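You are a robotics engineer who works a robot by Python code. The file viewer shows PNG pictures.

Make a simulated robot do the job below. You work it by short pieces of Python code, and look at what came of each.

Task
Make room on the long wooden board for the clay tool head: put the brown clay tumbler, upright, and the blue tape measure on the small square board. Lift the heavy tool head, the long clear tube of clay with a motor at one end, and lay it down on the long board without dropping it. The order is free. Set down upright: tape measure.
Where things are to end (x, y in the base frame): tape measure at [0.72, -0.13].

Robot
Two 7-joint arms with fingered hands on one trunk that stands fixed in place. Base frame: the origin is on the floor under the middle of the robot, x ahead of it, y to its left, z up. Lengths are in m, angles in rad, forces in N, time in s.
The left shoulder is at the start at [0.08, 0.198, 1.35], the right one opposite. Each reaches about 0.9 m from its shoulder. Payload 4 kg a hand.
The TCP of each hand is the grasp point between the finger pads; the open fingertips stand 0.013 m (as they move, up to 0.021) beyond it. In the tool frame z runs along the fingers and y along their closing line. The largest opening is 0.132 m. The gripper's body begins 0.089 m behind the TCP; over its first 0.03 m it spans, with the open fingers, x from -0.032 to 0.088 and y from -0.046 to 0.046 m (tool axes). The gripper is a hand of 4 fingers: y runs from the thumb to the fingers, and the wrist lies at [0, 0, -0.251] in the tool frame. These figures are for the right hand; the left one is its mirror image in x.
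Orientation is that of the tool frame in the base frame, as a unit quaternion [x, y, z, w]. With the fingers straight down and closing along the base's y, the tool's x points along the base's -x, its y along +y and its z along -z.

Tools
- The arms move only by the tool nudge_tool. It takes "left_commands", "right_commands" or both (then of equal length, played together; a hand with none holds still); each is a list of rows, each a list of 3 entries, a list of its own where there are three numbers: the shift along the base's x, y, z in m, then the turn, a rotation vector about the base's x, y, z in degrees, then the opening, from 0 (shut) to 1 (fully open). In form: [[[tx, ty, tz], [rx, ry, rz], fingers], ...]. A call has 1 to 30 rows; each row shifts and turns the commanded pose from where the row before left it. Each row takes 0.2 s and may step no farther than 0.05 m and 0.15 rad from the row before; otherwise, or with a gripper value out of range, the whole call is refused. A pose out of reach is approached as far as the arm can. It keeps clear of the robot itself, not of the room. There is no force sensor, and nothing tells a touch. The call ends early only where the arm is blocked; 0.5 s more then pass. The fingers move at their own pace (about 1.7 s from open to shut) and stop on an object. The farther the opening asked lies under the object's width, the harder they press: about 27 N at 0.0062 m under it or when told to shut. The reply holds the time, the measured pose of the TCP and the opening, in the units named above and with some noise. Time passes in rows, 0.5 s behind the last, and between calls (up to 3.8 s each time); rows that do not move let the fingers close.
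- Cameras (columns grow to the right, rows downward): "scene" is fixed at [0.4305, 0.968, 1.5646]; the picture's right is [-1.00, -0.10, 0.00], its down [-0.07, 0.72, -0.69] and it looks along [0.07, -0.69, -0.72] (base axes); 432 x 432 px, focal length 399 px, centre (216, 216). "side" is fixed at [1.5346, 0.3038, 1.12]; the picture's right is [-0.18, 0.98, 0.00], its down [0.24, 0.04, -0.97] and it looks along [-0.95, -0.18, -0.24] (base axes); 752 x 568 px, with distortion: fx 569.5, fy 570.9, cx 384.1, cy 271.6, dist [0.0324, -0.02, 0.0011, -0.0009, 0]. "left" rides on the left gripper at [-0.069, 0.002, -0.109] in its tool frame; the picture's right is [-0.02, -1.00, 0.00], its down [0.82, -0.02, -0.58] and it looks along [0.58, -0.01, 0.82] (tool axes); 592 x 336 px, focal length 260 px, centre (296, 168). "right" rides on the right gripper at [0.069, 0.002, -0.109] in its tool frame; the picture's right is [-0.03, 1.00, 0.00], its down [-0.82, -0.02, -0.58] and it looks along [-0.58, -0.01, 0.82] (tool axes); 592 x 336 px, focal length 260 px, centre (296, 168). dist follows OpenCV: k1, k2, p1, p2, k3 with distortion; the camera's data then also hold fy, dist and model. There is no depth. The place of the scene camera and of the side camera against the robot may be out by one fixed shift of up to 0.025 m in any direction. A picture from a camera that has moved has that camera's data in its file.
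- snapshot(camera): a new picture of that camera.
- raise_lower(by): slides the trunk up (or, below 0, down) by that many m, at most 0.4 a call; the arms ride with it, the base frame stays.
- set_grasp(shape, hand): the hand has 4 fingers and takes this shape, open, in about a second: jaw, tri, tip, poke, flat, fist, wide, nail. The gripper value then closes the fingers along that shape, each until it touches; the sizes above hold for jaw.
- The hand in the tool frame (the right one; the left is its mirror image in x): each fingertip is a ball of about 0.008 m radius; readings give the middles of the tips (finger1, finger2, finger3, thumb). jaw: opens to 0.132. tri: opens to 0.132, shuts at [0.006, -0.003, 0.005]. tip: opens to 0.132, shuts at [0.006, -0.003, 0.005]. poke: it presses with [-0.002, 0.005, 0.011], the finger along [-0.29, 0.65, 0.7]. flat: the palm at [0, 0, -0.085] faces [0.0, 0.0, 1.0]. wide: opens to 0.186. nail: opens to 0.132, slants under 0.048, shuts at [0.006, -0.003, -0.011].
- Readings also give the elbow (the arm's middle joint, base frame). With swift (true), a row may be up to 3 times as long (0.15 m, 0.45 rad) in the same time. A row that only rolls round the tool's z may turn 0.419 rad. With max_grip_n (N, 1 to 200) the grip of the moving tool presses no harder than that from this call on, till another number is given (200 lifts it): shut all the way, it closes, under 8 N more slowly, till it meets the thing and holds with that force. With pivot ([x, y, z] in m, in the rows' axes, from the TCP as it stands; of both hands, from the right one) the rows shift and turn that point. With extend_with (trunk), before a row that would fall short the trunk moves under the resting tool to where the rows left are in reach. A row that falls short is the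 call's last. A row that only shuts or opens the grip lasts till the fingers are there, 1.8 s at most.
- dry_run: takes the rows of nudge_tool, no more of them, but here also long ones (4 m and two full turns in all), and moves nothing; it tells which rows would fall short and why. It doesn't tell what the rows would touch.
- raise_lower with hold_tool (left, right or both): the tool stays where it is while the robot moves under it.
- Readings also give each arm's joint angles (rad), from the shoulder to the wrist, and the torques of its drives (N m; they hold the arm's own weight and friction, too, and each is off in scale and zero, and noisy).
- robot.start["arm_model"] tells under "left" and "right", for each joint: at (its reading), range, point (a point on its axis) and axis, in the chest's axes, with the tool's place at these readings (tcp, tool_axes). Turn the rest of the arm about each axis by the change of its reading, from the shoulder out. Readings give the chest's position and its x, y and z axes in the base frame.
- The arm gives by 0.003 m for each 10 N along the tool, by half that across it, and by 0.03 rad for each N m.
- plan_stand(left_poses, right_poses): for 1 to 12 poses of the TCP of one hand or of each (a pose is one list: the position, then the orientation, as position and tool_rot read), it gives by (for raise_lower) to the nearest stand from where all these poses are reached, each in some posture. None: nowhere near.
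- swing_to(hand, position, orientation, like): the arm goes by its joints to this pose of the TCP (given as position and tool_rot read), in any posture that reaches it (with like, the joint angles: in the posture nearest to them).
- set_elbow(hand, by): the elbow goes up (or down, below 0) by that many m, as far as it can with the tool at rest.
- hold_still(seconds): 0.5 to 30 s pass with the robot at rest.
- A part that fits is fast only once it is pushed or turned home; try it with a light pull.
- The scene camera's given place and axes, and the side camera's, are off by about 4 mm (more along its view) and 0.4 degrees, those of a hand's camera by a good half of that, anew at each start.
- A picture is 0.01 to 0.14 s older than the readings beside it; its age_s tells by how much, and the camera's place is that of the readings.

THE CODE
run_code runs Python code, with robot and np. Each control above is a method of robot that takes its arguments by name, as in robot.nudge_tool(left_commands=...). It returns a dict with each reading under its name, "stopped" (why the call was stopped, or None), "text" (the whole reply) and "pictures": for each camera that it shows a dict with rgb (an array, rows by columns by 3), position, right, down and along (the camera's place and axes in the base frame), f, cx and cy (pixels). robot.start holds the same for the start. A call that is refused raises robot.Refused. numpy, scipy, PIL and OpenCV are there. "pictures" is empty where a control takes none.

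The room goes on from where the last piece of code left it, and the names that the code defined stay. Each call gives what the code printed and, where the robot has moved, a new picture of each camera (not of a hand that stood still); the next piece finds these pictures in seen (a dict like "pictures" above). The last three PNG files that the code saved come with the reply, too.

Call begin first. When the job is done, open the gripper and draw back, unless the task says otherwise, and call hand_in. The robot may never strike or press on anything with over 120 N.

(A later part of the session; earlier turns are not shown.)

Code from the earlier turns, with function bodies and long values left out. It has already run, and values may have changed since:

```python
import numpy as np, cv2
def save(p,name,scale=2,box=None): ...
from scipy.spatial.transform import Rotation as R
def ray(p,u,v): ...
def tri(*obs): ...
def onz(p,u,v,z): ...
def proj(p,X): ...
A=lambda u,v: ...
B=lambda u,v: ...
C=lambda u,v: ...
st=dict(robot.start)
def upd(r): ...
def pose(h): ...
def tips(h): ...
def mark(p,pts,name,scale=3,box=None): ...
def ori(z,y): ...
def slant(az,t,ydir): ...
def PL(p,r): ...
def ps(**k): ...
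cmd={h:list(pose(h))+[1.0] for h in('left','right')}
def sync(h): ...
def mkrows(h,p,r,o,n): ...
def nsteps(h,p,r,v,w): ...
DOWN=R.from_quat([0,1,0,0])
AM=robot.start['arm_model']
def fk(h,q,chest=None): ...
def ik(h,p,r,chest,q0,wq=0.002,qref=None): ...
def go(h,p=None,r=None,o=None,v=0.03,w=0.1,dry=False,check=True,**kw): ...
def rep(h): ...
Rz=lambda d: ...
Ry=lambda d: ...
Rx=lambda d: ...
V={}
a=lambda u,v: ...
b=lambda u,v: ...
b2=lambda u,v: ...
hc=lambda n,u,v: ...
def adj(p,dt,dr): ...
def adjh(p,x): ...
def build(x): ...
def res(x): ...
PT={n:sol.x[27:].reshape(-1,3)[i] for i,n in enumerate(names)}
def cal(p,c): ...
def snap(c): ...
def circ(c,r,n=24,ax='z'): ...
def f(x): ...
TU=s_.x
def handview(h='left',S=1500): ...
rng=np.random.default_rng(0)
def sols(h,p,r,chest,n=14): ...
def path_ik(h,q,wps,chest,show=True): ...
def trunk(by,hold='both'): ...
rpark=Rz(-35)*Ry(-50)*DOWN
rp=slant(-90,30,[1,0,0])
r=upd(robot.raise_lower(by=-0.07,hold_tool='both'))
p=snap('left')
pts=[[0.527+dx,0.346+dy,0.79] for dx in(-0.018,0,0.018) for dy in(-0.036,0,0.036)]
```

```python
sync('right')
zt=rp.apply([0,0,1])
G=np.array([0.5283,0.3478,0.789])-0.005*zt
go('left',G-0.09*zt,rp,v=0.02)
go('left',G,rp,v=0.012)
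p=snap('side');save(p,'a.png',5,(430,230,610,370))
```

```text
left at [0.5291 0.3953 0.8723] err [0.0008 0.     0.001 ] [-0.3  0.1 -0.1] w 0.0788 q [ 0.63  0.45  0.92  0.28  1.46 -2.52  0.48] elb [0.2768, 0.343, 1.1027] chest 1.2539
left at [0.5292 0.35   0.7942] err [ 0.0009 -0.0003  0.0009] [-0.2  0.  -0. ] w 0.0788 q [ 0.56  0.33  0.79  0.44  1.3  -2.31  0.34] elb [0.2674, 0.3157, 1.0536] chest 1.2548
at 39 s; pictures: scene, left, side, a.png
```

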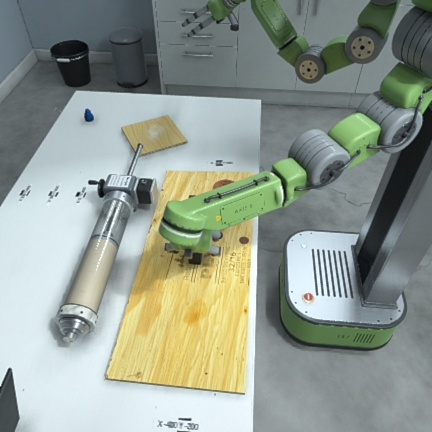

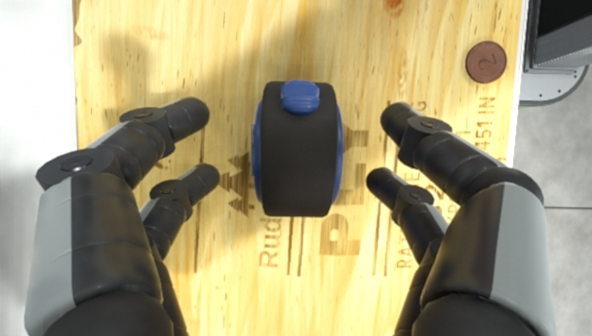

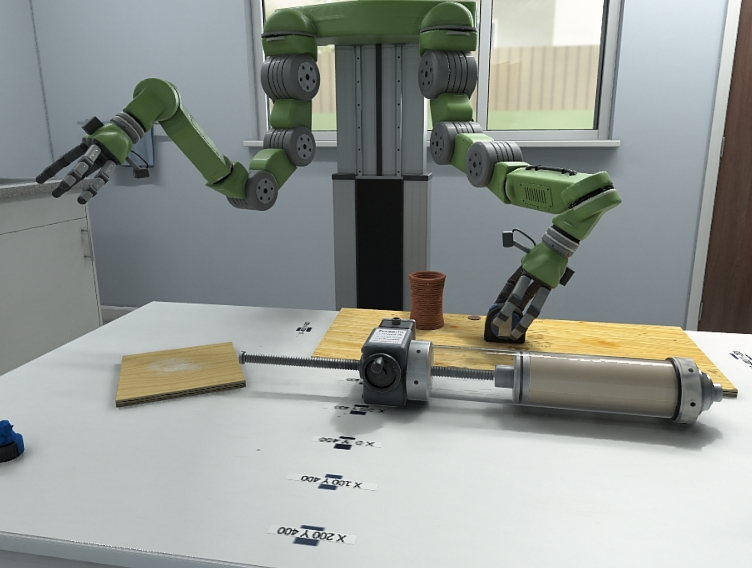

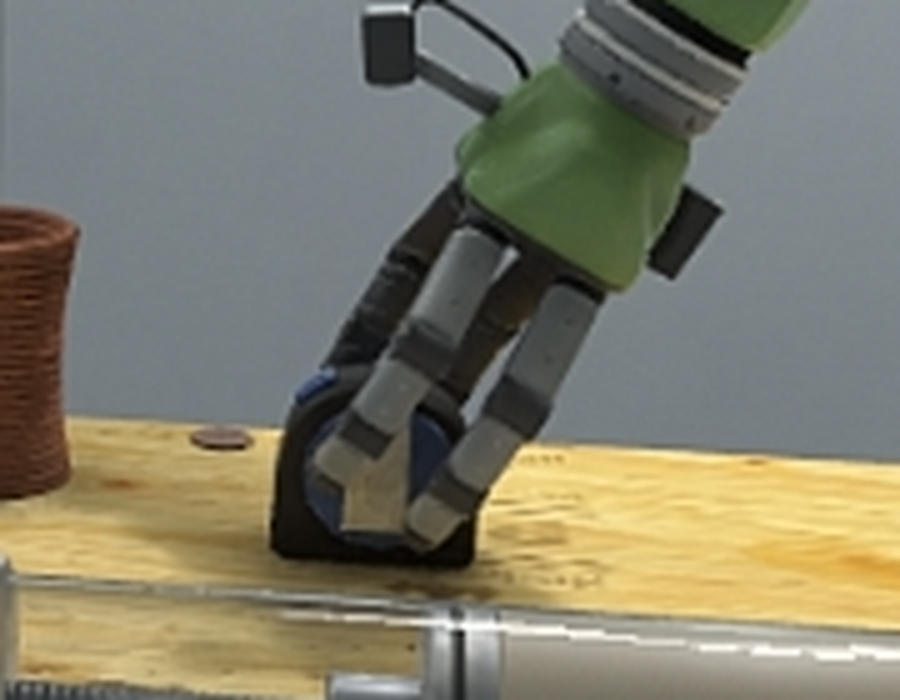

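```python
go('left',G+[-0.001,0,0],rp)
go('left',o=0.0,max_grip_n=18)
upd(robot.hold_still(seconds=0.5));print(st['left_fingertips'],st['left_width'])
Gtape=pose('left')
pt0=snap('left')
go('left',cmd['left'][0]+[0,0,0.04],v=0.008)
print(st['left_fingertips'])
p=snap('side');save(p,'a.png',5,(430,230,610,370));save(pt0,'b.png',1)
```

```text
left at [0.5266 0.3507 0.7952] err [-0.0007  0.0004  0.0019] [-0.2  0.  -0. ] w 0.0788 q [ 0.56  0.33  0.79  0.44  1.3  -2.31  0.34] elb [0.2666, 0.3135, 1.0567] chest 1.2548
left at [0.5266 0.3508 0.795 ] err [-0.0007  0.0005  0.0017] [-0.2  0.  -0. ] w 0.0283 q [ 0.56  0.33  0.79  0.44  1.3  -2.31  0.34] elb [0.2666, 0.3135, 1.0567] chest 1.2548
[[-0.0178, 0.0218, 0.0049], [0.0175, 0.0213, 0.0046], [0.0178, -0.02, 0.0049], [-0.0182, -0.0202, 0.0052]] 0.0283
left at [0.5258 0.3517 0.8346] err [-0.0015  0.0014  0.0013] [-0.1 -0.   0.2] w 0.0283 q [ 0.56  0.29  0.96  0.4   1.41 -2.45  0.48] elb [0.2644, 0.3121, 1.0696] chest 1.2495
[[-0.0178, 0.0218, 0.0049], [0.0175, 0.0213, 0.0046], [0.0178, -0.02, 0.0049], [-0.0182, -0.0202, 0.0052]]
at 44 s; pictures: scene, left, side, a.png, b.png
```

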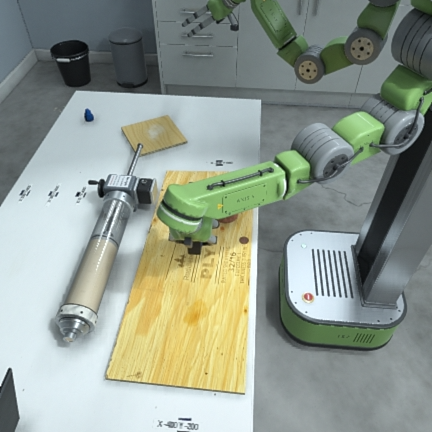

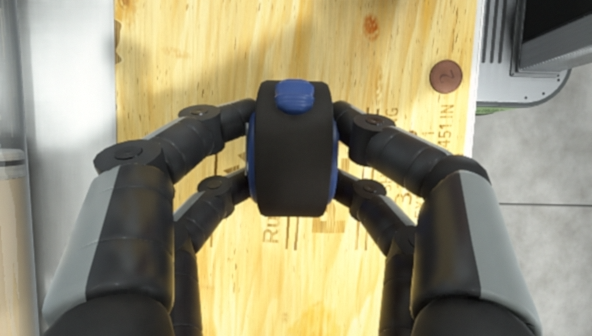

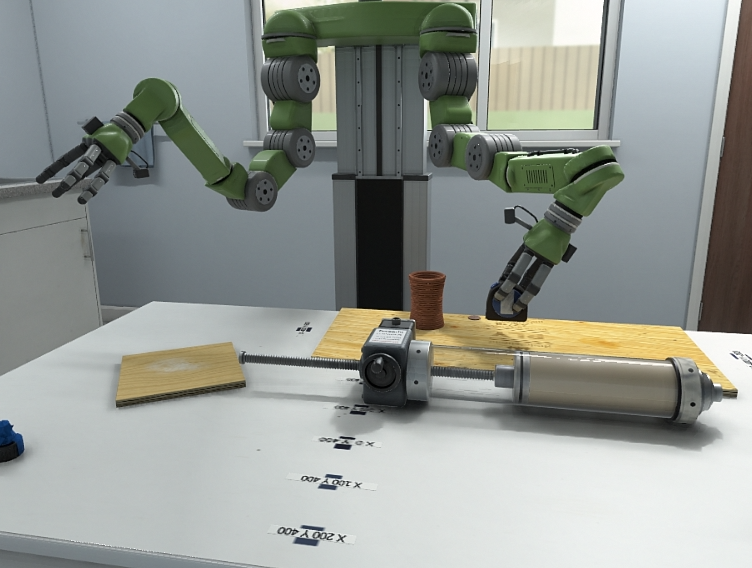

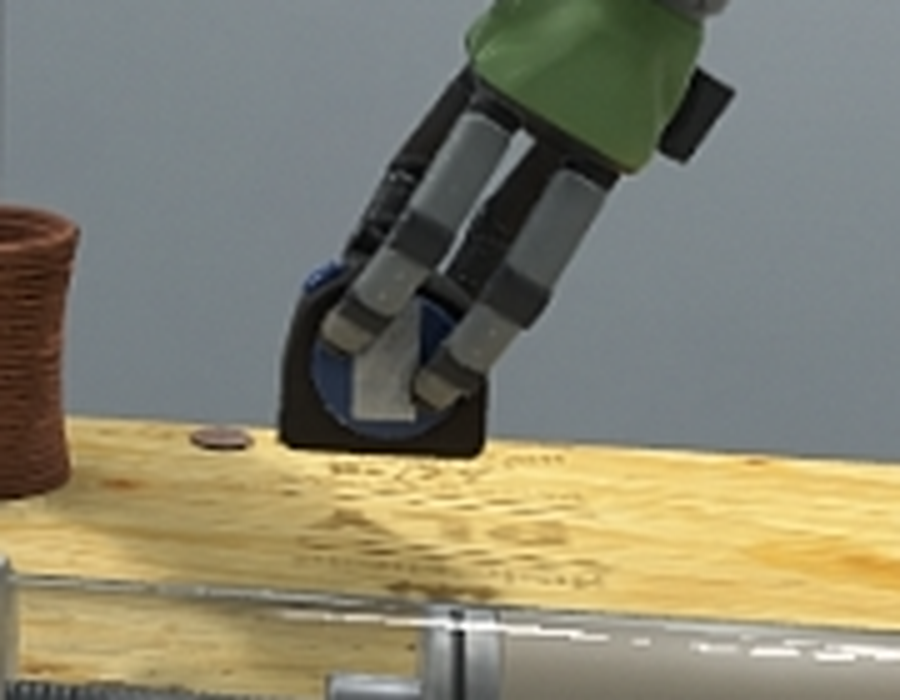

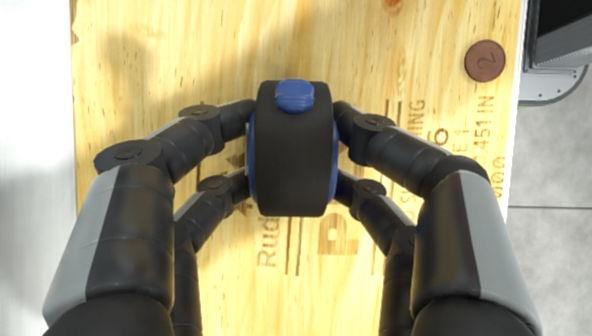

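```python
go('left',[0.527,0.35,0.945],rp,v=0.02)
go('left',[0.64,0.10,0.945],Rz(45)*rp,v=0.025,w=0.08)
rq=Rz(90)*rp
go('left',[0.717,-0.13,0.90],rq,v=0.025,w=0.08)
go('left',[0.717,-0.13,0.825],rq,v=0.015)
p=snap('left');mark(p,[PT[k] for k in('Sn','Sr','Sf','Sl','rod')]+[[0.72,-0.13,0.753]],'a.png',2.5)
p=snap('side');mark(p,[[0.72,-0.13,0.753]],'b.png',5,(100,260,300,420))
```

```text
left at [0.5272 0.351  0.9471] err [0.0002 0.001  0.0021] [-0.1 -0.   0.2] w 0.0283 q [ 0.56  0.32  1.31  0.14  1.65 -2.71  0.75] elb [0.267, 0.3152, 1.1417] chest 1.2548
left at [0.6411 0.1012 0.9474] err [0.0011 0.0012 0.0024] [-0.  -0.1 -0. ] w 0.028 q [-0.02 -0.    1.39  0.55  0.96 -1.87  1.46] elb [0.252, 0.191, 1.0909] chest 1.2535
left at [ 0.7175 -0.1291  0.9021] err [0.0005 0.0009 0.0021] [ 0.1 -0.3 -0.2] w 0.028 q [-0.57  0.83  0.57  0.22  0.1  -1.4   2.59] elb [0.3279, 0.0362, 1.1395] chest 1.2447
left at [ 0.7177 -0.1295  0.8268] err [0.0007 0.0005 0.0018] [ 0.1 -0.1 -0.2] w 0.028 q [-0.57  0.93  0.29  0.22 -0.   -1.18  2.57] elb [0.3353, 0.0333, 1.12] chest 1.2445
at 54 s; pictures: scene, left, side, a.png, b.png
```

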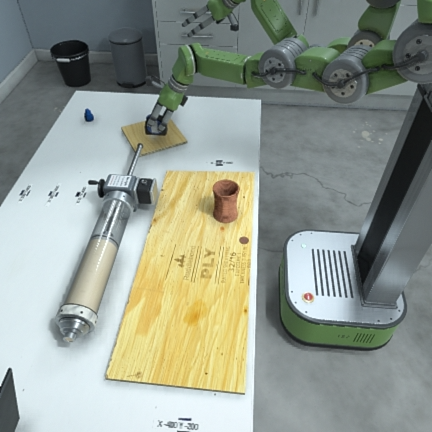

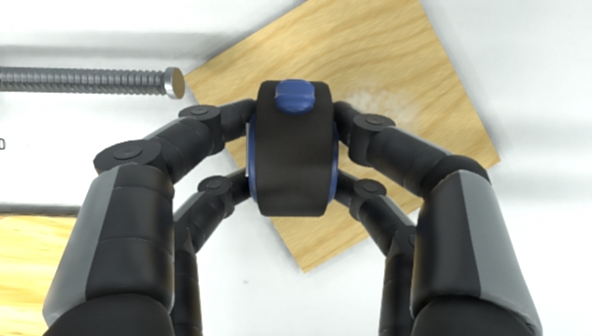

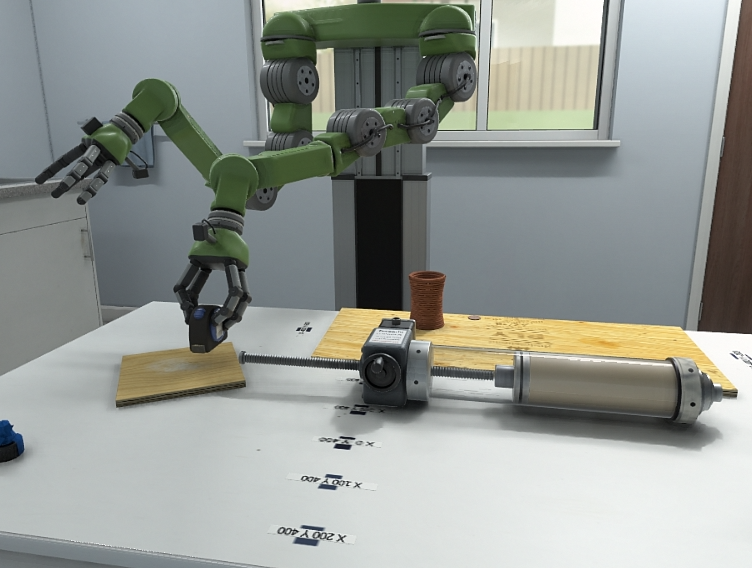

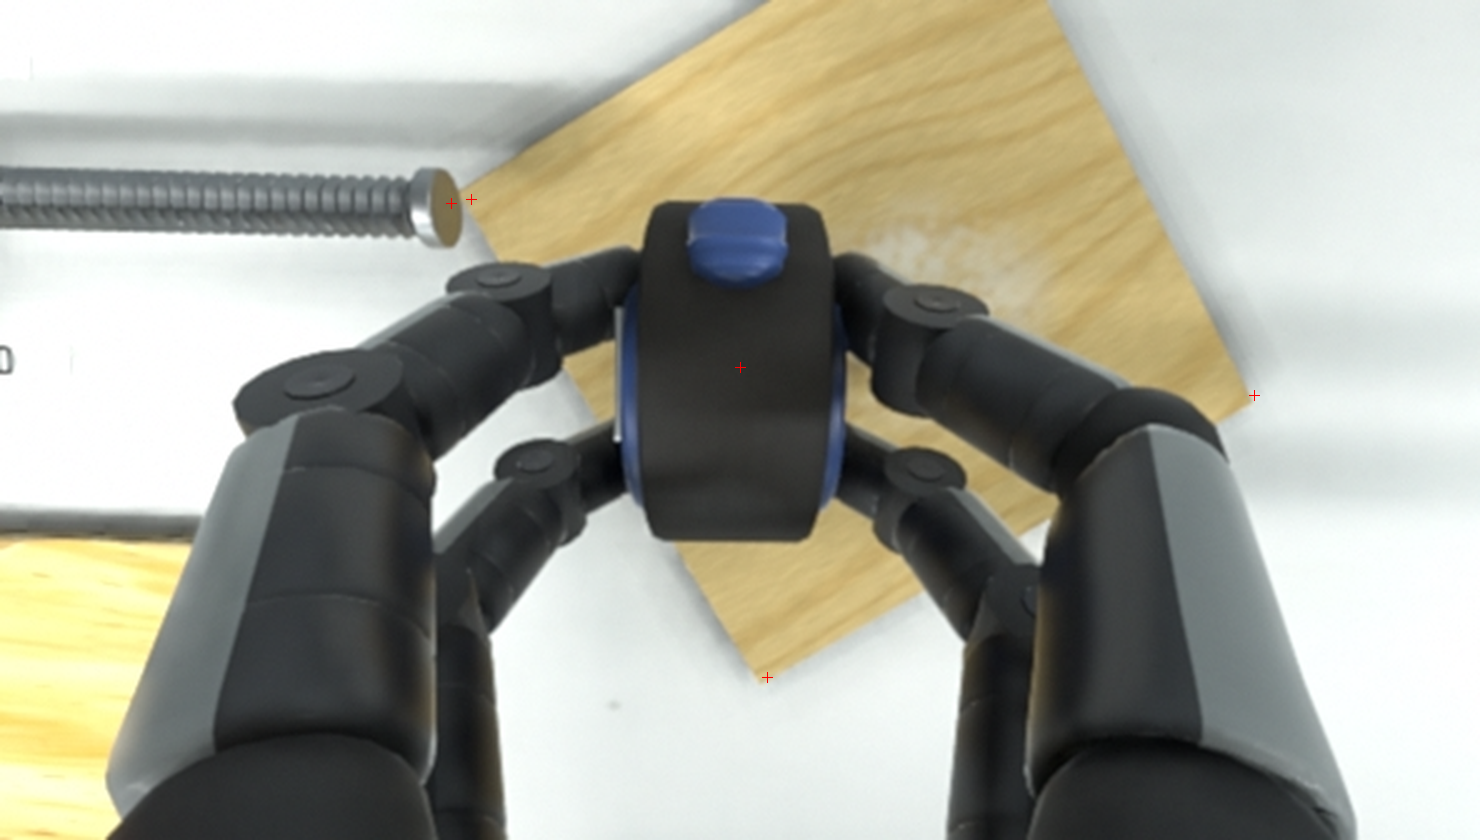

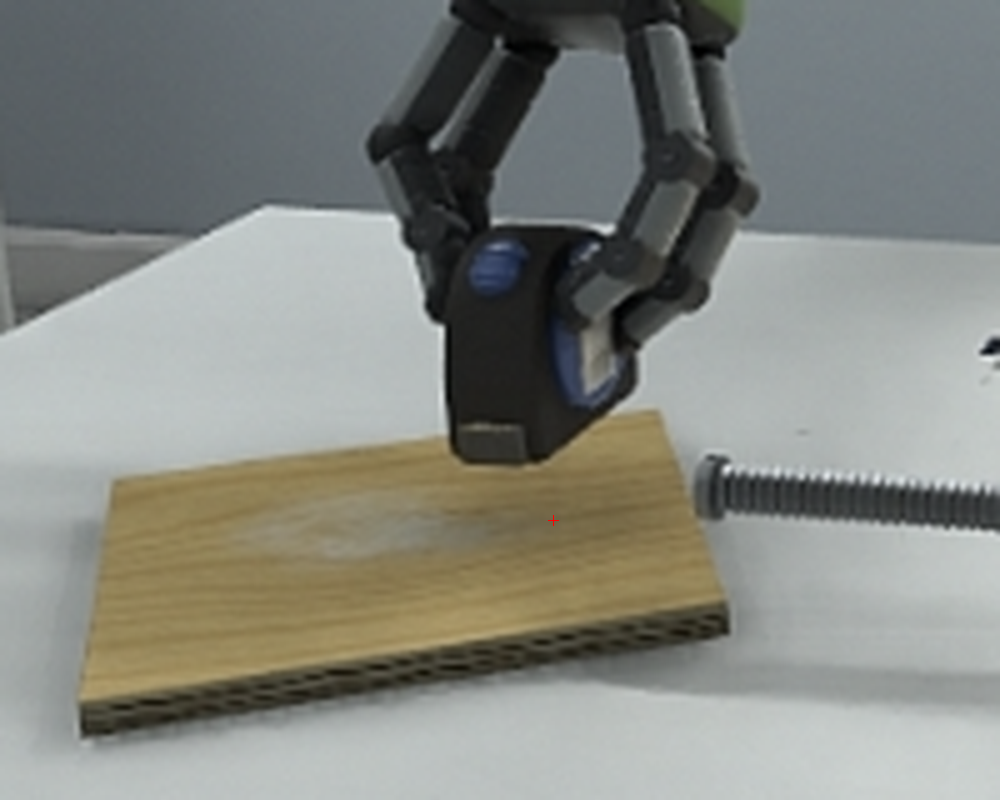

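```python
for z in(0.803,0.798,0.795,0.7925):
    go('left',[0.7165,-0.1305,z],rq,v=0.006);print('   ',st['left_joint torques'])
p=snap('side');mark(p,[[0.72,-0.13,0.753]],'b.png',5,(100,260,300,420))
```

```text
left at [ 0.717  -0.1297  0.8055] err [0.0005 0.0008 0.0025] [ 0.1 -0.1 -0.2] w 0.0281 q [-0.57  1.05  0.11  0.18 -0.06 -1.06  2.58] elb [0.3425, 0.0266, 1.1297] chest 1.2475
    [1.35, 21.93, 14.76, 7.54, -0.37, 0.31, -0.14]
left at [ 0.7175 -0.1295  0.7997] err [0.001  0.001  0.0017] [ 0.1 -0.1 -0.2] w 0.0281 q [-0.57  1.09  0.04  0.2  -0.07 -1.05  2.58] elb [0.3456, 0.0267, 1.1284] chest 1.2474
    [0.96, 22.57, 14.65, 7.29, -0.49, 0.37, -0.08]
left at [ 0.7181 -0.1286  0.7962] err [0.0016 0.0019 0.0012] [ 0.2 -0.1 -0.2] w 0.0281 q [-0.57  1.11 -0.02  0.22 -0.08 -1.04  2.58] elb [0.3485, 0.0293, 1.1307] chest 1.2474
    [1.39, 22.14, 14.52, 7.33, -0.49, 0.45, -0.11]
left at [ 0.718  -0.1295  0.7957] err [0.0015 0.001  0.0032] [ 0.2 -0.1 -0.2] w 0.0281 q [-0.57  1.08 -0.    0.27 -0.06 -1.08  2.58] elb [0.3432, 0.0284, 1.1162] chest 1.2453
    [1.35, 22.59, 13.85, 7.27, -0.47, 0.44, -0.09]
at 57 s; pictures: scene, left, side, b.png
```

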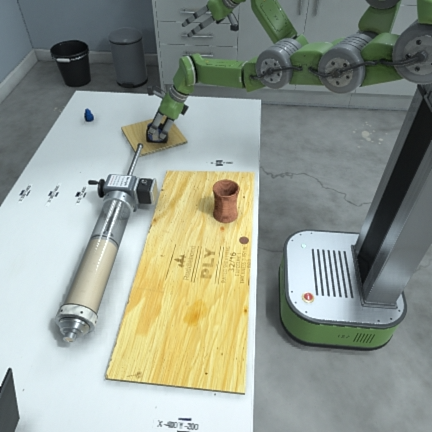

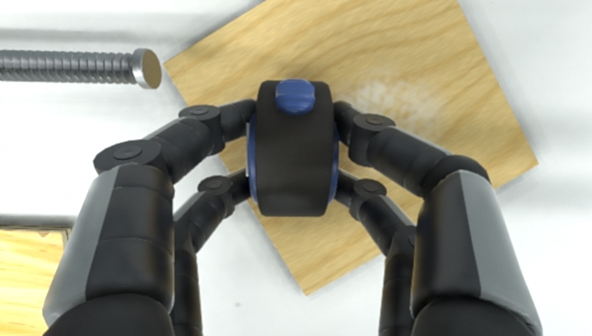

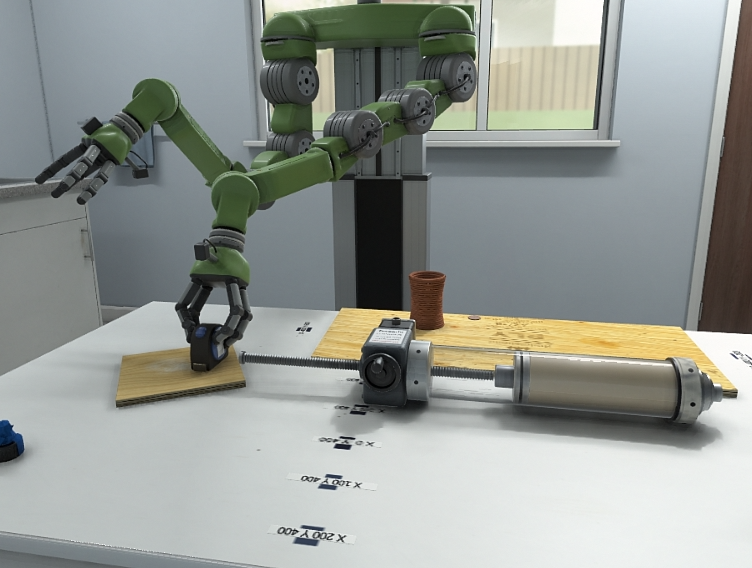

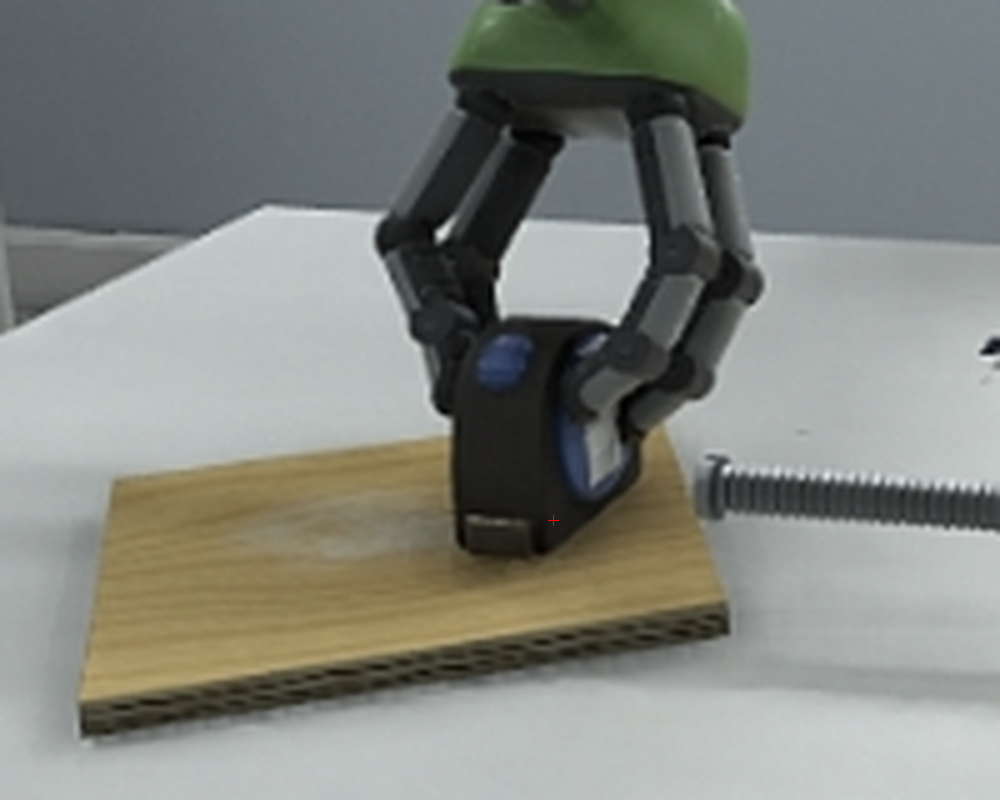

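```python
for z in(0.791,0.7895,0.788):
    go('left',[0.7165,-0.1305,z],rq,v=0.006);t=st['left_joint torques'];print('   ',t)
    if t[3]<6.3:break
```

```text
left at [ 0.7177 -0.1294  0.7943] err [0.0012 0.0011 0.0033] [-0.1 -0.3 -0.3] w 0.0281 q [-0.57  1.06  0.01  0.28 -0.05 -1.09  2.58] elb [0.3419, 0.0292, 1.1127] chest 1.2409
    [0.63, 20.25, 12.53, 6.34, -0.09, 0.11, -0.06]
left at [ 0.7175 -0.1295  0.7942] err [0.001  0.001  0.0047] [-0.1 -0.3 -0.3] w 0.0281 q [-0.57  1.09 -0.02  0.28 -0.06 -1.07  2.58] elb [0.3424, 0.0291, 1.1179] chest 1.2425
    [1.38, 19.46, 11.58, 5.49, -0.12, 0.27, -0.08]
at 58 s; pictures: scene, side
```

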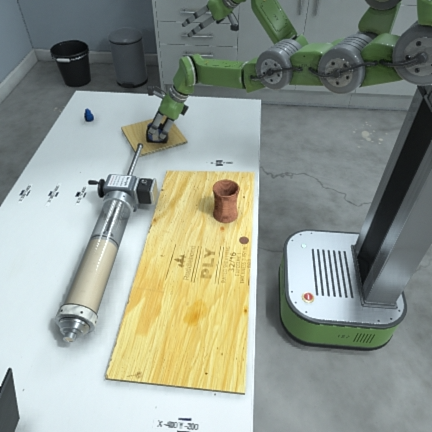

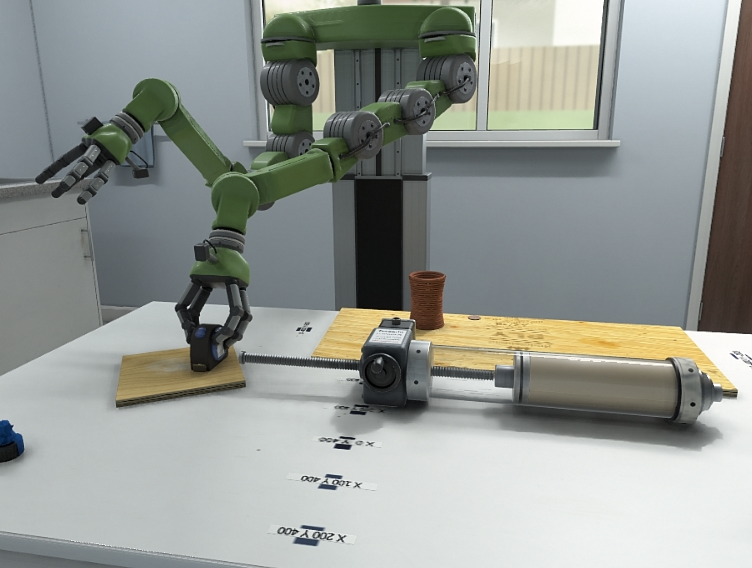

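```python
go('left',[0.7165,-0.1305,0.7905],rq,v=0.006)
go('left',o=0.52)
zt=rq.apply([0,0,1])
go('left',cmd['left'][0]-0.08*zt,v=0.015)
go('left',[0.70,-0.13,0.93],v=0.02)
p=snap('left');V['l3']=p
mark(p,[PT[k] for k in('Sn','Sr','Sf','Sl','rod')]+[[0.72,-0.13,0.79]],'a.png',2.5)
```

```text
left at [ 0.7177 -0.1296  0.7942] err [0.0012 0.0009 0.0037] [-0.1 -0.3 -0.3] w 0.0281 q [-0.57  1.13 -0.04  0.23 -0.08 -1.04  2.58] elb [0.3481, 0.0233, 1.1243] chest 1.2425
left at [ 0.7176 -0.1295  0.7938] err [0.0011 0.001  0.0033] [-0.1 -0.3 -0.3] w 0.0672 q [-0.57  1.14 -0.06  0.24 -0.08 -1.04  2.58] elb [0.3455, 0.0248, 1.1249] chest 1.2424
left at [ 0.6771 -0.1291  0.8603] err [0.0006 0.0014 0.0005] [-0.1 -0.3 -0.3] w 0.0676 q [-0.61  0.61  0.52  0.56  0.12 -1.48  2.64] elb [0.2946, 0.047, 1.0796] chest 1.2606
left at [ 0.7019 -0.1295  0.9336] err [0.0019 0.0005 0.0036] [-0.1 -0.3 -0.3] w 0.0676 q [-0.58  0.73  0.55  0.5   0.18 -1.59  2.63] elb [0.3154, 0.0426, 1.1237] chest 1.2606
at 64 s; pictures: scene, left, side, a.png
```

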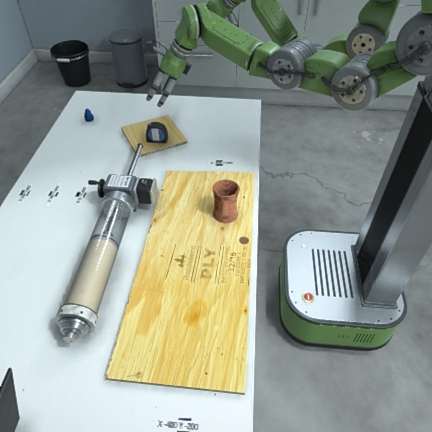

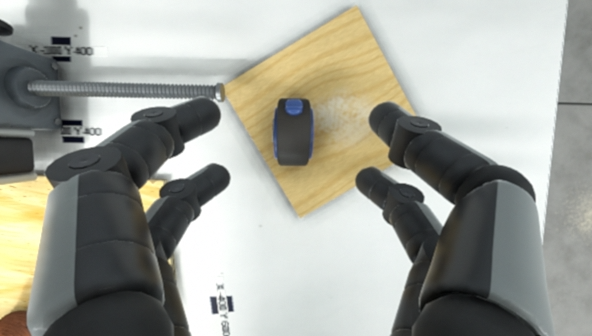

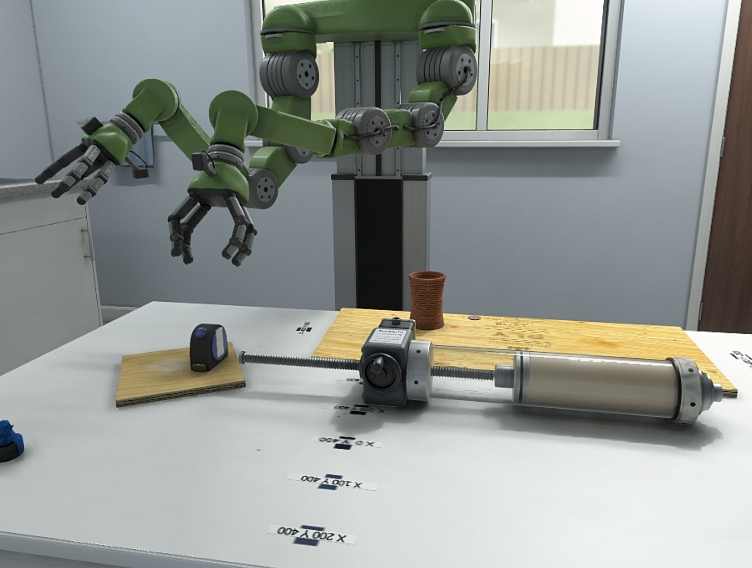

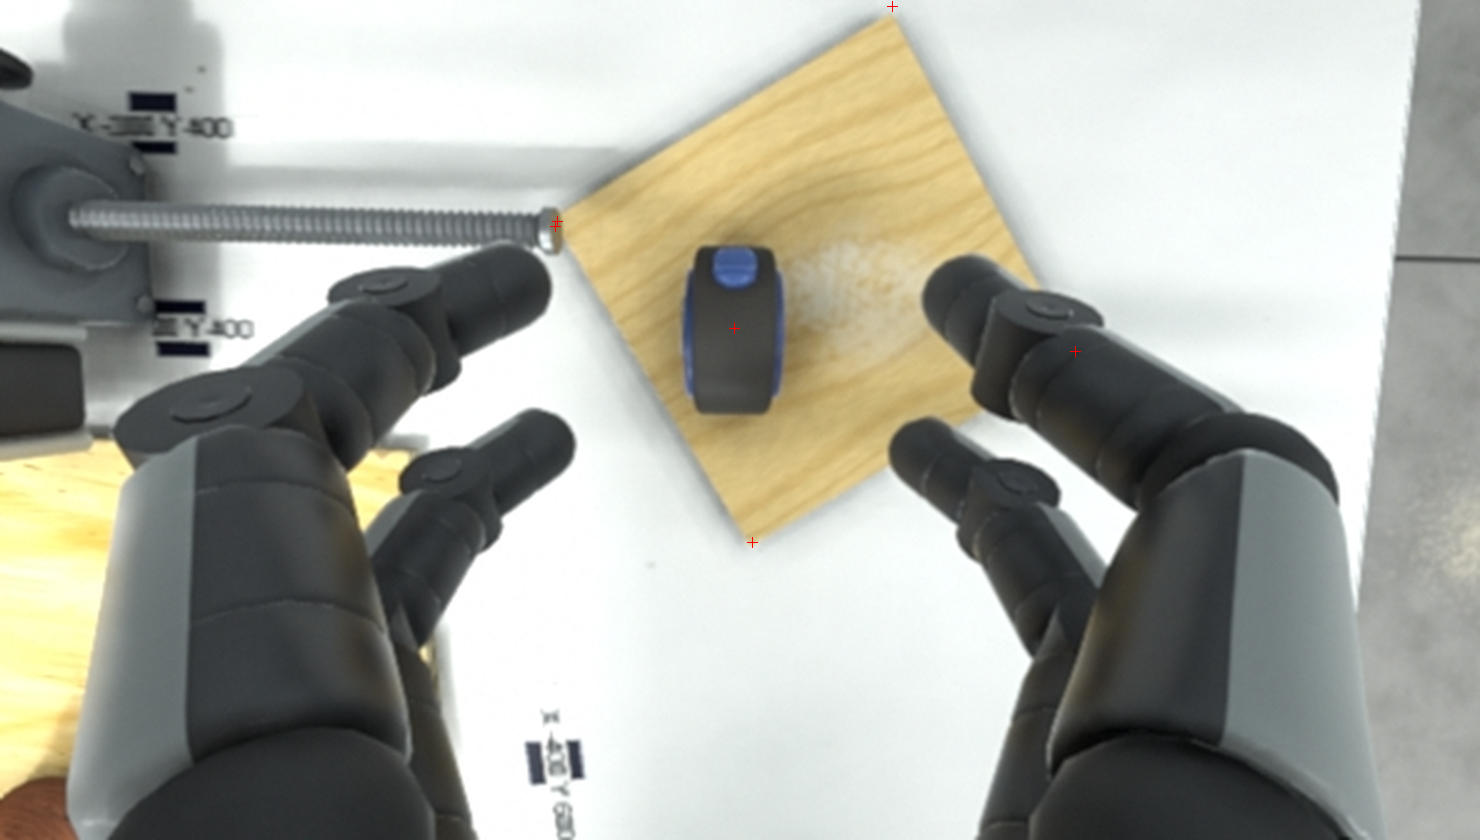

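```python
go('left',[0.72,0.10,0.96],v=0.03);V['l4']=snap('left')
go('left',[0.72,0.30,0.96],v=0.03);V['l5']=snap('left')
go('left',[0.70,0.50,0.96],v=0.03);V['l6']=snap('left')
for k,n in(('l4','a'),('l5','b'),('l6','c')):save(V[k],n+'.png',2.5)
```

```text
left at [0.7215 0.1005 0.9607] err [0.0015 0.0005 0.0007] [-0.1 -0.3 -0.3] w 0.0676 q [-0.18  0.35  0.91  0.75  0.47 -1.8   2.3 ] elb [0.3065, 0.1553, 1.0831] chest 1.2562
left at [0.7211 0.3016 0.9606] err [0.0011 0.0016 0.0006] [-0.1 -0.3 -0.3] w 0.0676 q [ 0.2   0.36  0.92  0.73  0.66 -1.79  1.94] elb [0.3047, 0.2418, 1.0868] chest 1.2554
left at [0.6996 0.5022 0.9628] err [-0.0004  0.0022  0.0028] [-0.2 -0.1 -0.4] w 0.0676 q [ 0.56  0.67  0.69  0.52  0.8  -1.72  1.56] elb [0.316, 0.3427, 1.1195] chest 1.2513
at 71 s; pictures: scene, left, side, a.png, b.png, c.png
```

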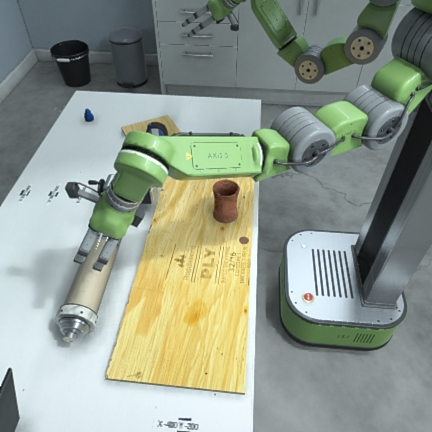

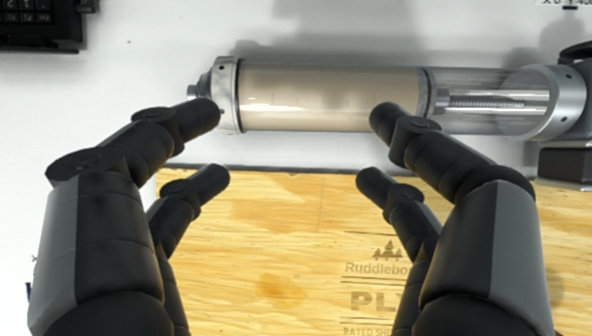

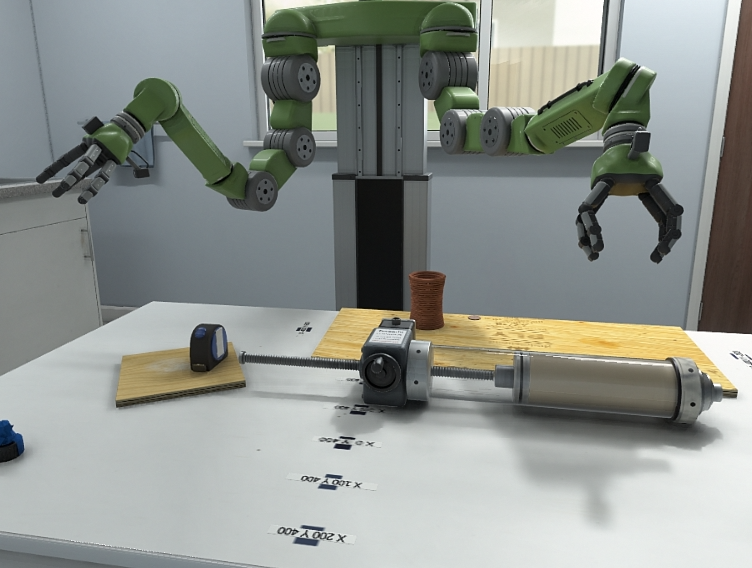

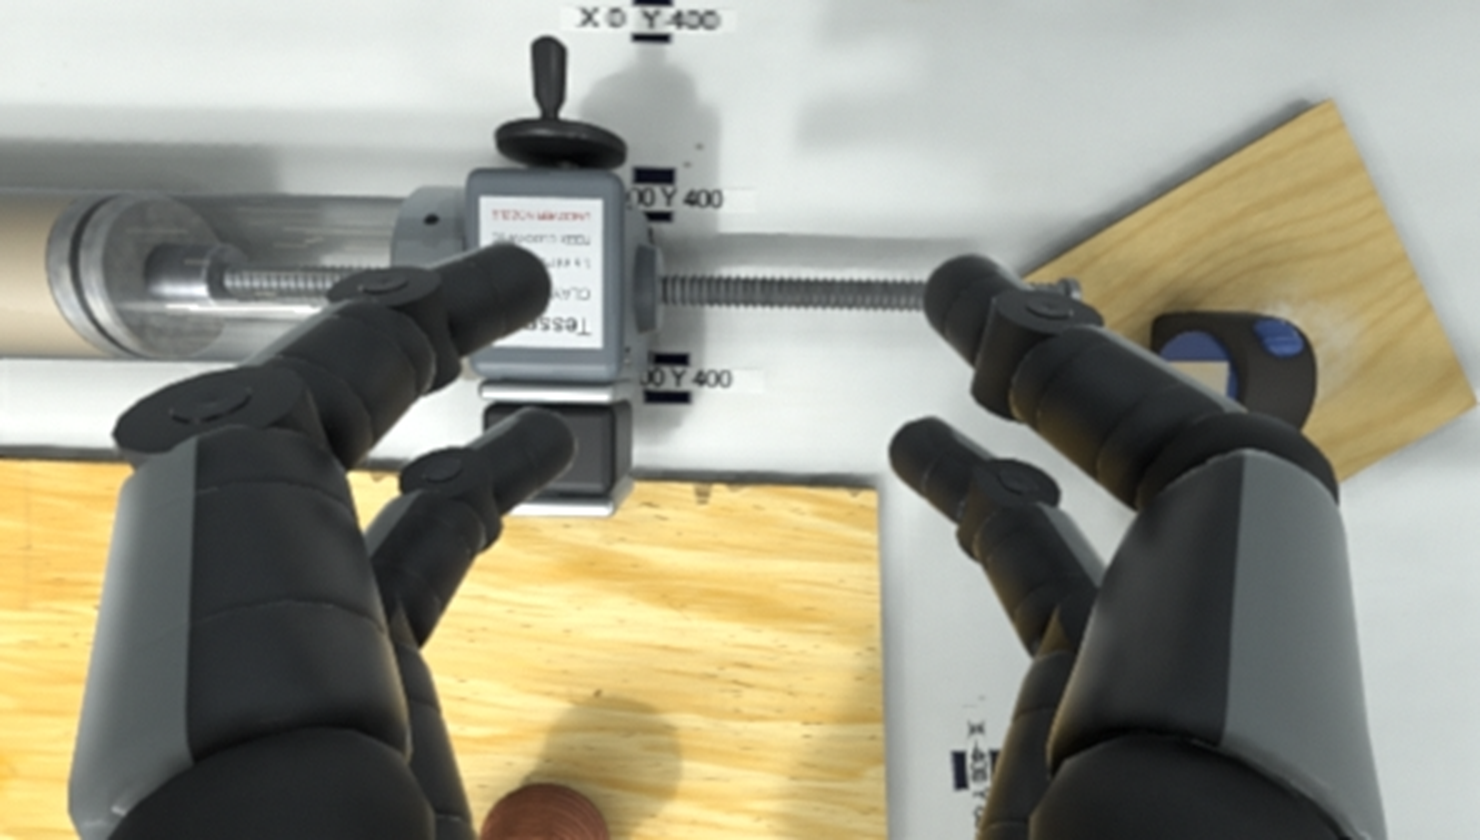

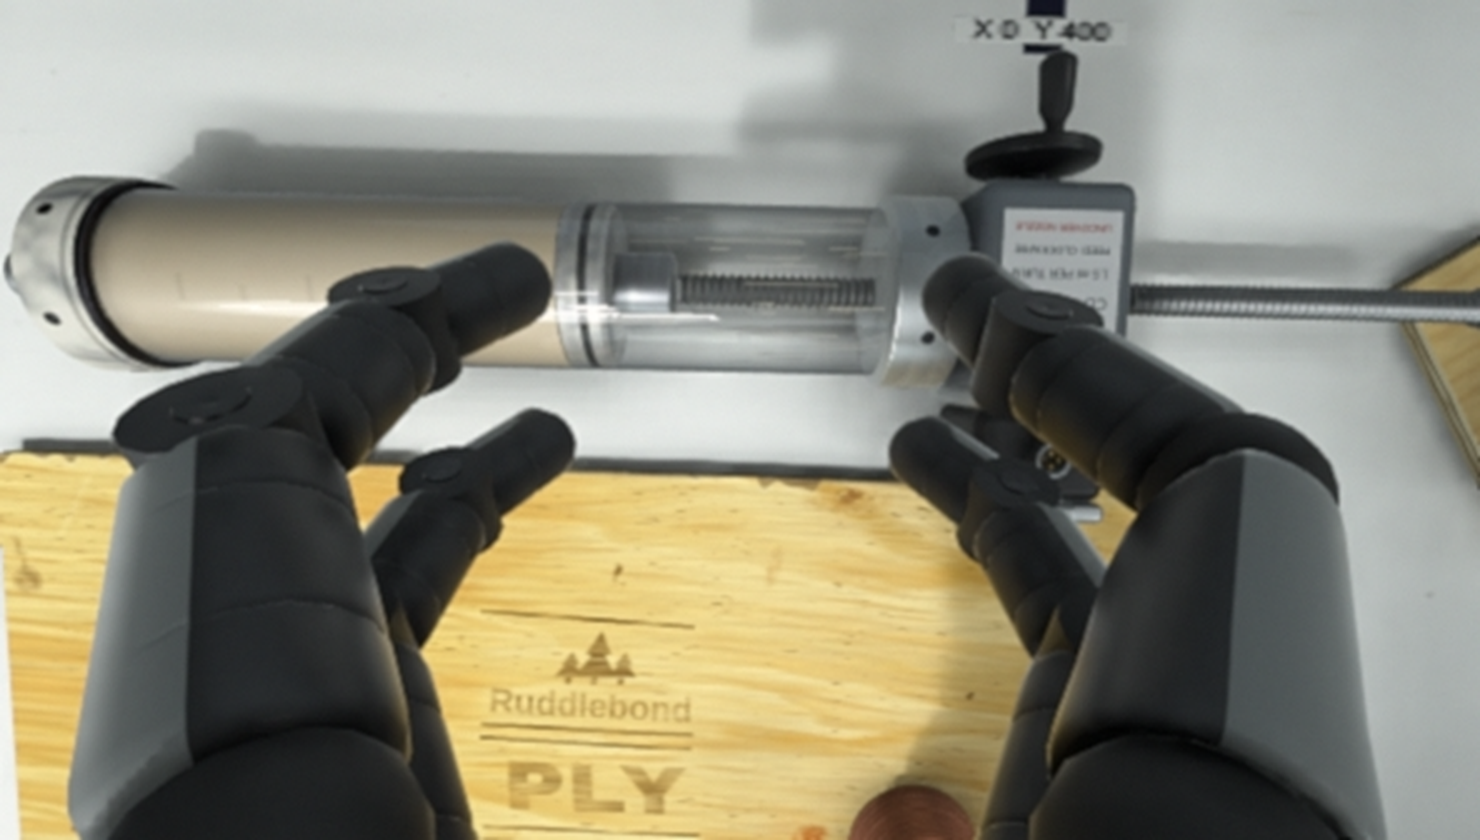

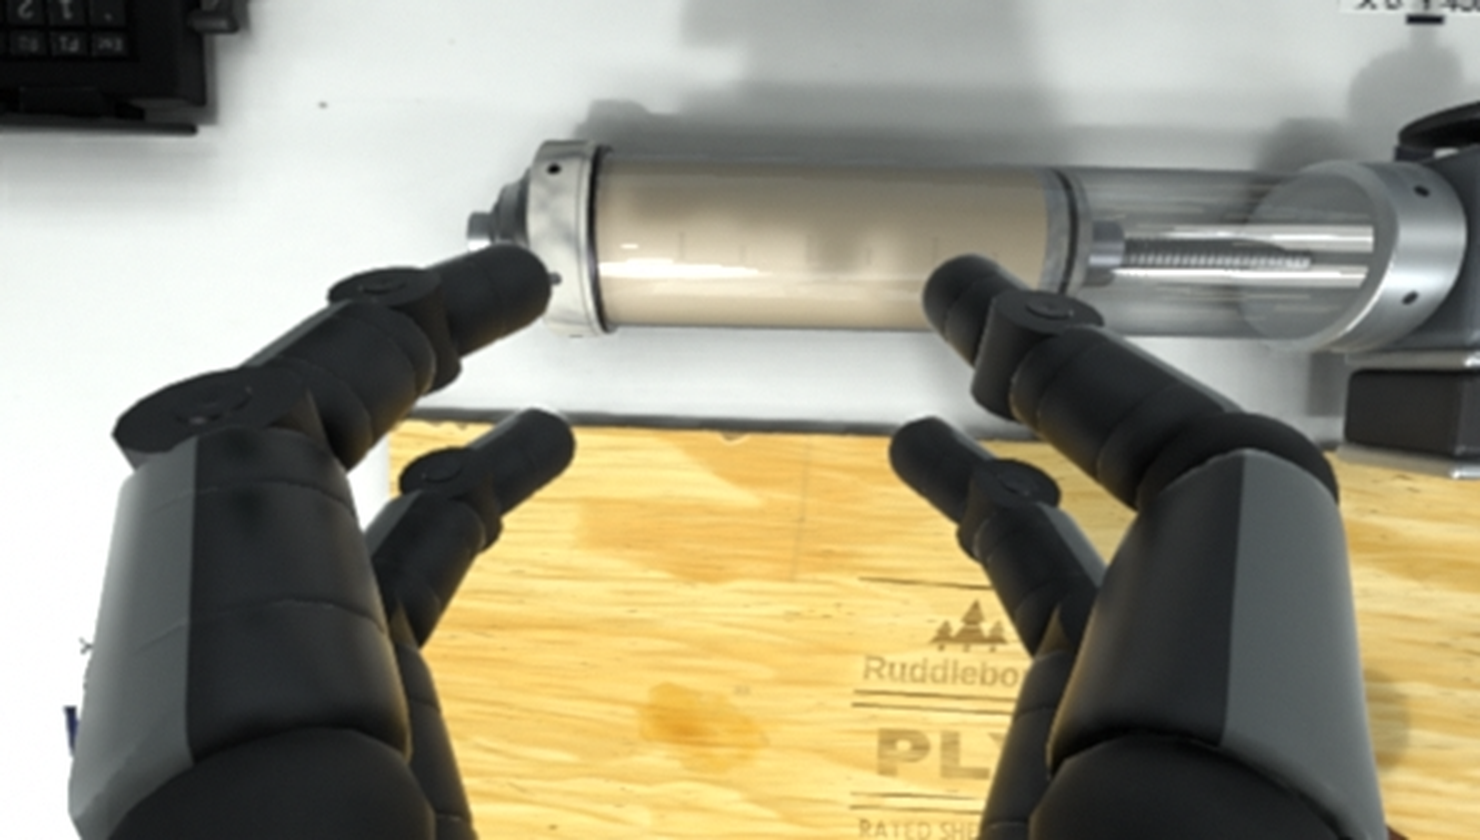

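```python
def sl(az,t,up,h='right'):
    # closing line horizontal; camera on upper (up=1) or lower side
    r=Rz(az)*Ry(-t)*DOWN
    if (up and h=='right') or (not up and h=='left'): r=r*Rz(180)
    return r
q=st['right_joint angles'];print(q)
for up in(0,1):
  print('up',up)
  r1=sl(75,45,up);r2=sl(45,45,up)
  for ch in (1.25,1.18):
    for q0 in sols('right',[0.4636,0.198,0.81],r1,ch):
        print(ch,q0.round(2))
        path_ik('right',q0,[([0.4636,0.198,0.93],r1),([0.755,-0.215,0.93],r2),([0.755,-0.215,0.81],r2)],ch)
```

```text
[0.403, 0.087, 0.654, 1.655, 2.395, 1.857, 1.121]
up 0
1.25 [-0.59 -0.04  0.5   1.36  0.94 -1.45 -1.9 ]
0 [0.464 0.198 0.93 ] q [-0.59 -0.04  0.73  1.45  1.06 -1.81 -1.6 ] emax 0.0 elb [ 0.19 -0.13  0.98]
1 [ 0.755 -0.215  0.93 ] q [ 0.26  0.65  0.37  0.82  1.18 -1.7  -2.05] emax 0.0 elb [ 0.34 -0.26  1.06]
2 [ 0.755 -0.215  0.81 ] q [ 0.26  0.75  0.11  0.64  1.12 -1.36 -2.41] emax 0.0 elb [ 0.34 -0.26  1.04]
1.25 [-0.59 -0.38  1.43  0.46 -2.84  1.13  0.33]
0 [0.464 0.198 0.93 ] q [-0.53 -0.43  1.64  0.51 -2.84  1.34  0.29] emax 0.0328 elb [ 0.17 -0.15  1.07]
1 [ 0.755 -0.215  0.93 ] q [ 0.26  0.58  0.95  0.05 -2.84  1.44 -0.01] emax 0.0287 elb [ 0.33 -0.26  1.14]
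2 [ 0.755 -0.215  0.81 ] q [ 0.26  0.72  0.49  0.1  -2.67  1.2  -0.13] emax 0.0 elb [ 0.35 -0.27  1.1 ]
1.18 [-0.59 -0.11  0.74  1.35  0.99 -1.63 -1.75]
0 [0.464 0.198 0.93 ] q [-0.59 -0.06  0.98  1.34  1.14 -1.97 -1.46] emax 0.0 elb [ 0.2  -0.12  0.94]
1 [ 0.755 -0.215  0.93 ] q [ 0.26  0.65  0.56  0.76  1.24 -1.84 -1.91] emax 0.0 elb [ 0.34 -0.27  1.02]
2 [ 0.755 -0.215  0.81 ] q [ 0.26  0.64  0.35  0.72  1.14 -1.56 -2.2 ] emax 0.0 elb [ 0.33 -0.26  0.98]
up 1
1.25 [-0.59 -0.1   0.62  1.27  0.93 -1.42  1.21]
0 [0.464 0.198 0.93 ] q [-0.59 -0.11  0.86  1.35  1.04 -1.77  1.51] emax 0.0 elb [ 0.18 -0.13  0.99]
1 [ 0.755 -0.215  0.93 ] q [ 0.26  0.62  0.46  0.74  1.18 -1.68  1.07] emax 0.0 elb [ 0.33 -0.26  1.07]
2 [ 0.755 -0.215  0.81 ] q [ 0.26  0.73  0.17  0.59  1.12 -1.35  0.71] emax 0.0 elb [ 0.34 -0.26  1.05]
1.25 [-0.59 -0.38  1.42  0.46 -2.84  1.13 -2.81]
0 [0.464 0.198 0.93 ] q [-0.53 -0.43  1.64  0.51 -2.84  1.34 -2.85] emax 0.0329 elb [ 0.17 -0.15  1.07]
1 [ 0.755 -0.215  0.93 ] q [ 0.22  0.47  1.08  0.05 -2.84  1.34 -2.98] emax 0.0363 elb [ 0.32 -0.25  1.13]
2 [ 0.755 -0.215  0.81 ] q [ 0.22  0.76 -0.12  0.95 -2.84  1.33 -2.98] emax 0.0364 elb [ 0.32 -0.25  1.02]
1.18 [-0.59 -0.2   0.92  1.2   0.97 -1.58  1.34]
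0 [0.464 0.198 0.93 ] q [-0.59 -0.15  1.17  1.18  1.1  -1.9   1.62] emax 0.0 elb [ 0.19 -0.12  0.96]
1 [ 0.755 -0.215  0.93 ] q [ 0.26  0.62  0.68  0.63  1.22 -1.8   1.19] emax 0.0 elb [ 0.34 -0.27  1.03]
2 [ 0.755 -0.215  0.81 ] q [ 0.26  0.6   0.46  0.61  1.14 -1.53  0.91] emax 0.0 elb [ 0.33 -0.26  0.99]
at 71 s; pictures: none, as the robot has not moved
```

```python
def swing(h,p,r,like=None):
    kw={} if like is None else {'like':[float(x) for x in like]}
    res=upd(robot.swing_to(hand=h,position=[float(x) for x in p],orientation=[float(x) for x in r.as_quat()],**kw))
    print([l for l in res['text'].split('\n') if 'reach' in l or 'swing' in l or 'block' in l])
    cmd[h][0]=np.array(p,float);cmd[h][1]=r;rep(h)
    if np.linalg.norm(pose(h)[0]-p)>0.008: sync(h)
    return res
r1=sl(75,45,1);r2=sl(45,45,1)
ql,e=ik('right',np.array([0.66,-0.27,1.02]),r2,1.25,[0.26,0.4,0.7,0.8,1.2,-1.8,1.2]);print(ql,e)
swing('right',[0.66,-0.27,1.02],r2,ql)
```

```text
[ 0.41242425  0.26745987  0.990199    0.85613128  1.46013709 -2.12627129
  1.36616155] 1.5844036228694923e-05
[]
right at [ 0.6605 -0.2701  1.0194] err [ 0.0005 -0.0001 -0.0006] [ 0.1  0.1 -0.1] w 0.1317 q [ 0.41  0.26  0.97  0.9   1.47 -2.14  1.38] elb [0.2784, -0.2843, 1.0676] chest 1.2542
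at 76 s; pictures: scene, right, side
```

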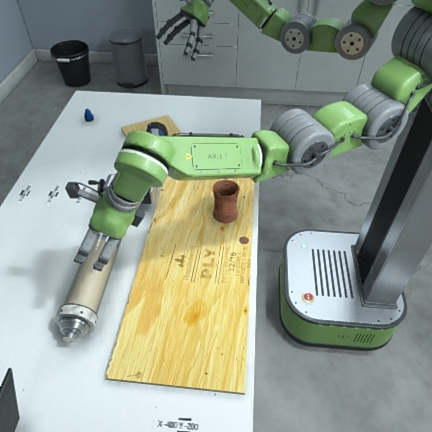

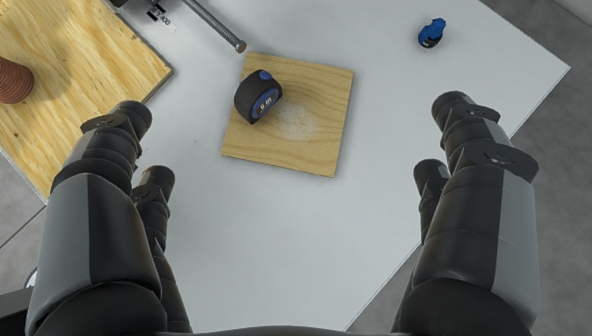

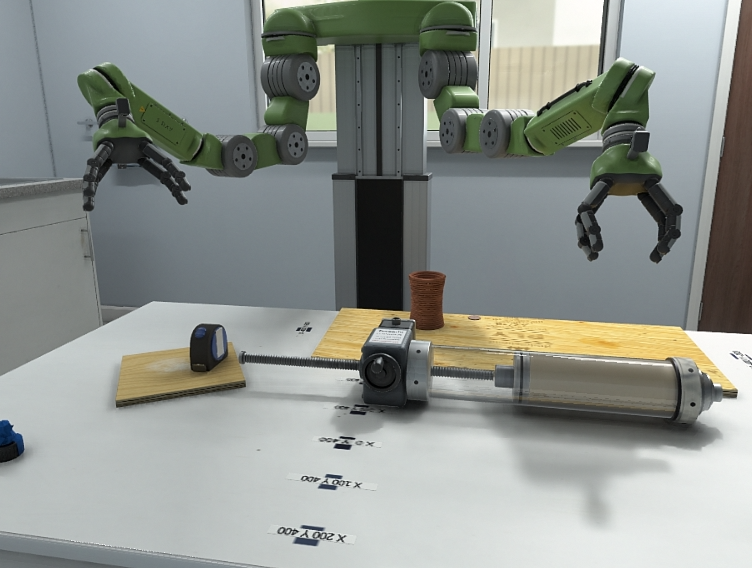

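```python
r1=sl(82,45,1);z1=r1.apply([0,0,1])
GT=np.array([0.4636,0.198,0.812])-0.005*z1
go('right',[0.50,0.05,0.95],r1,o=0.85)
go('right',GT-0.11*z1,r1,v=0.02)
p=snap('right');V['r2']=p
mark(p,list(circ(TU[:3],TU[3]))+list(circ([TU[0],TU[1],0.753],0.034)),'a.png',4,(170,0,430,240))
```

```text
right at [0.5017 0.0494 0.9497] err [ 0.0017 -0.0006 -0.0003] [-0.3  0.1 -0.1] w 0.1112 q [-0.18 -0.22  1.11  1.2   1.49 -2.15  1.33] elb [0.1941, -0.1791, 1.0073] chest 1.2498
right at [0.4525 0.1177 0.8934] err [0.0002 0.0002 0.0001] [-0.3  0.   0. ] w 0.1112 q [-0.38 -0.34  1.01  1.31  1.24 -1.85  1.23] elb [0.1491, -0.1693, 0.9876] chest 1.2539
at 81 s; pictures: scene, right, side, a.png
```

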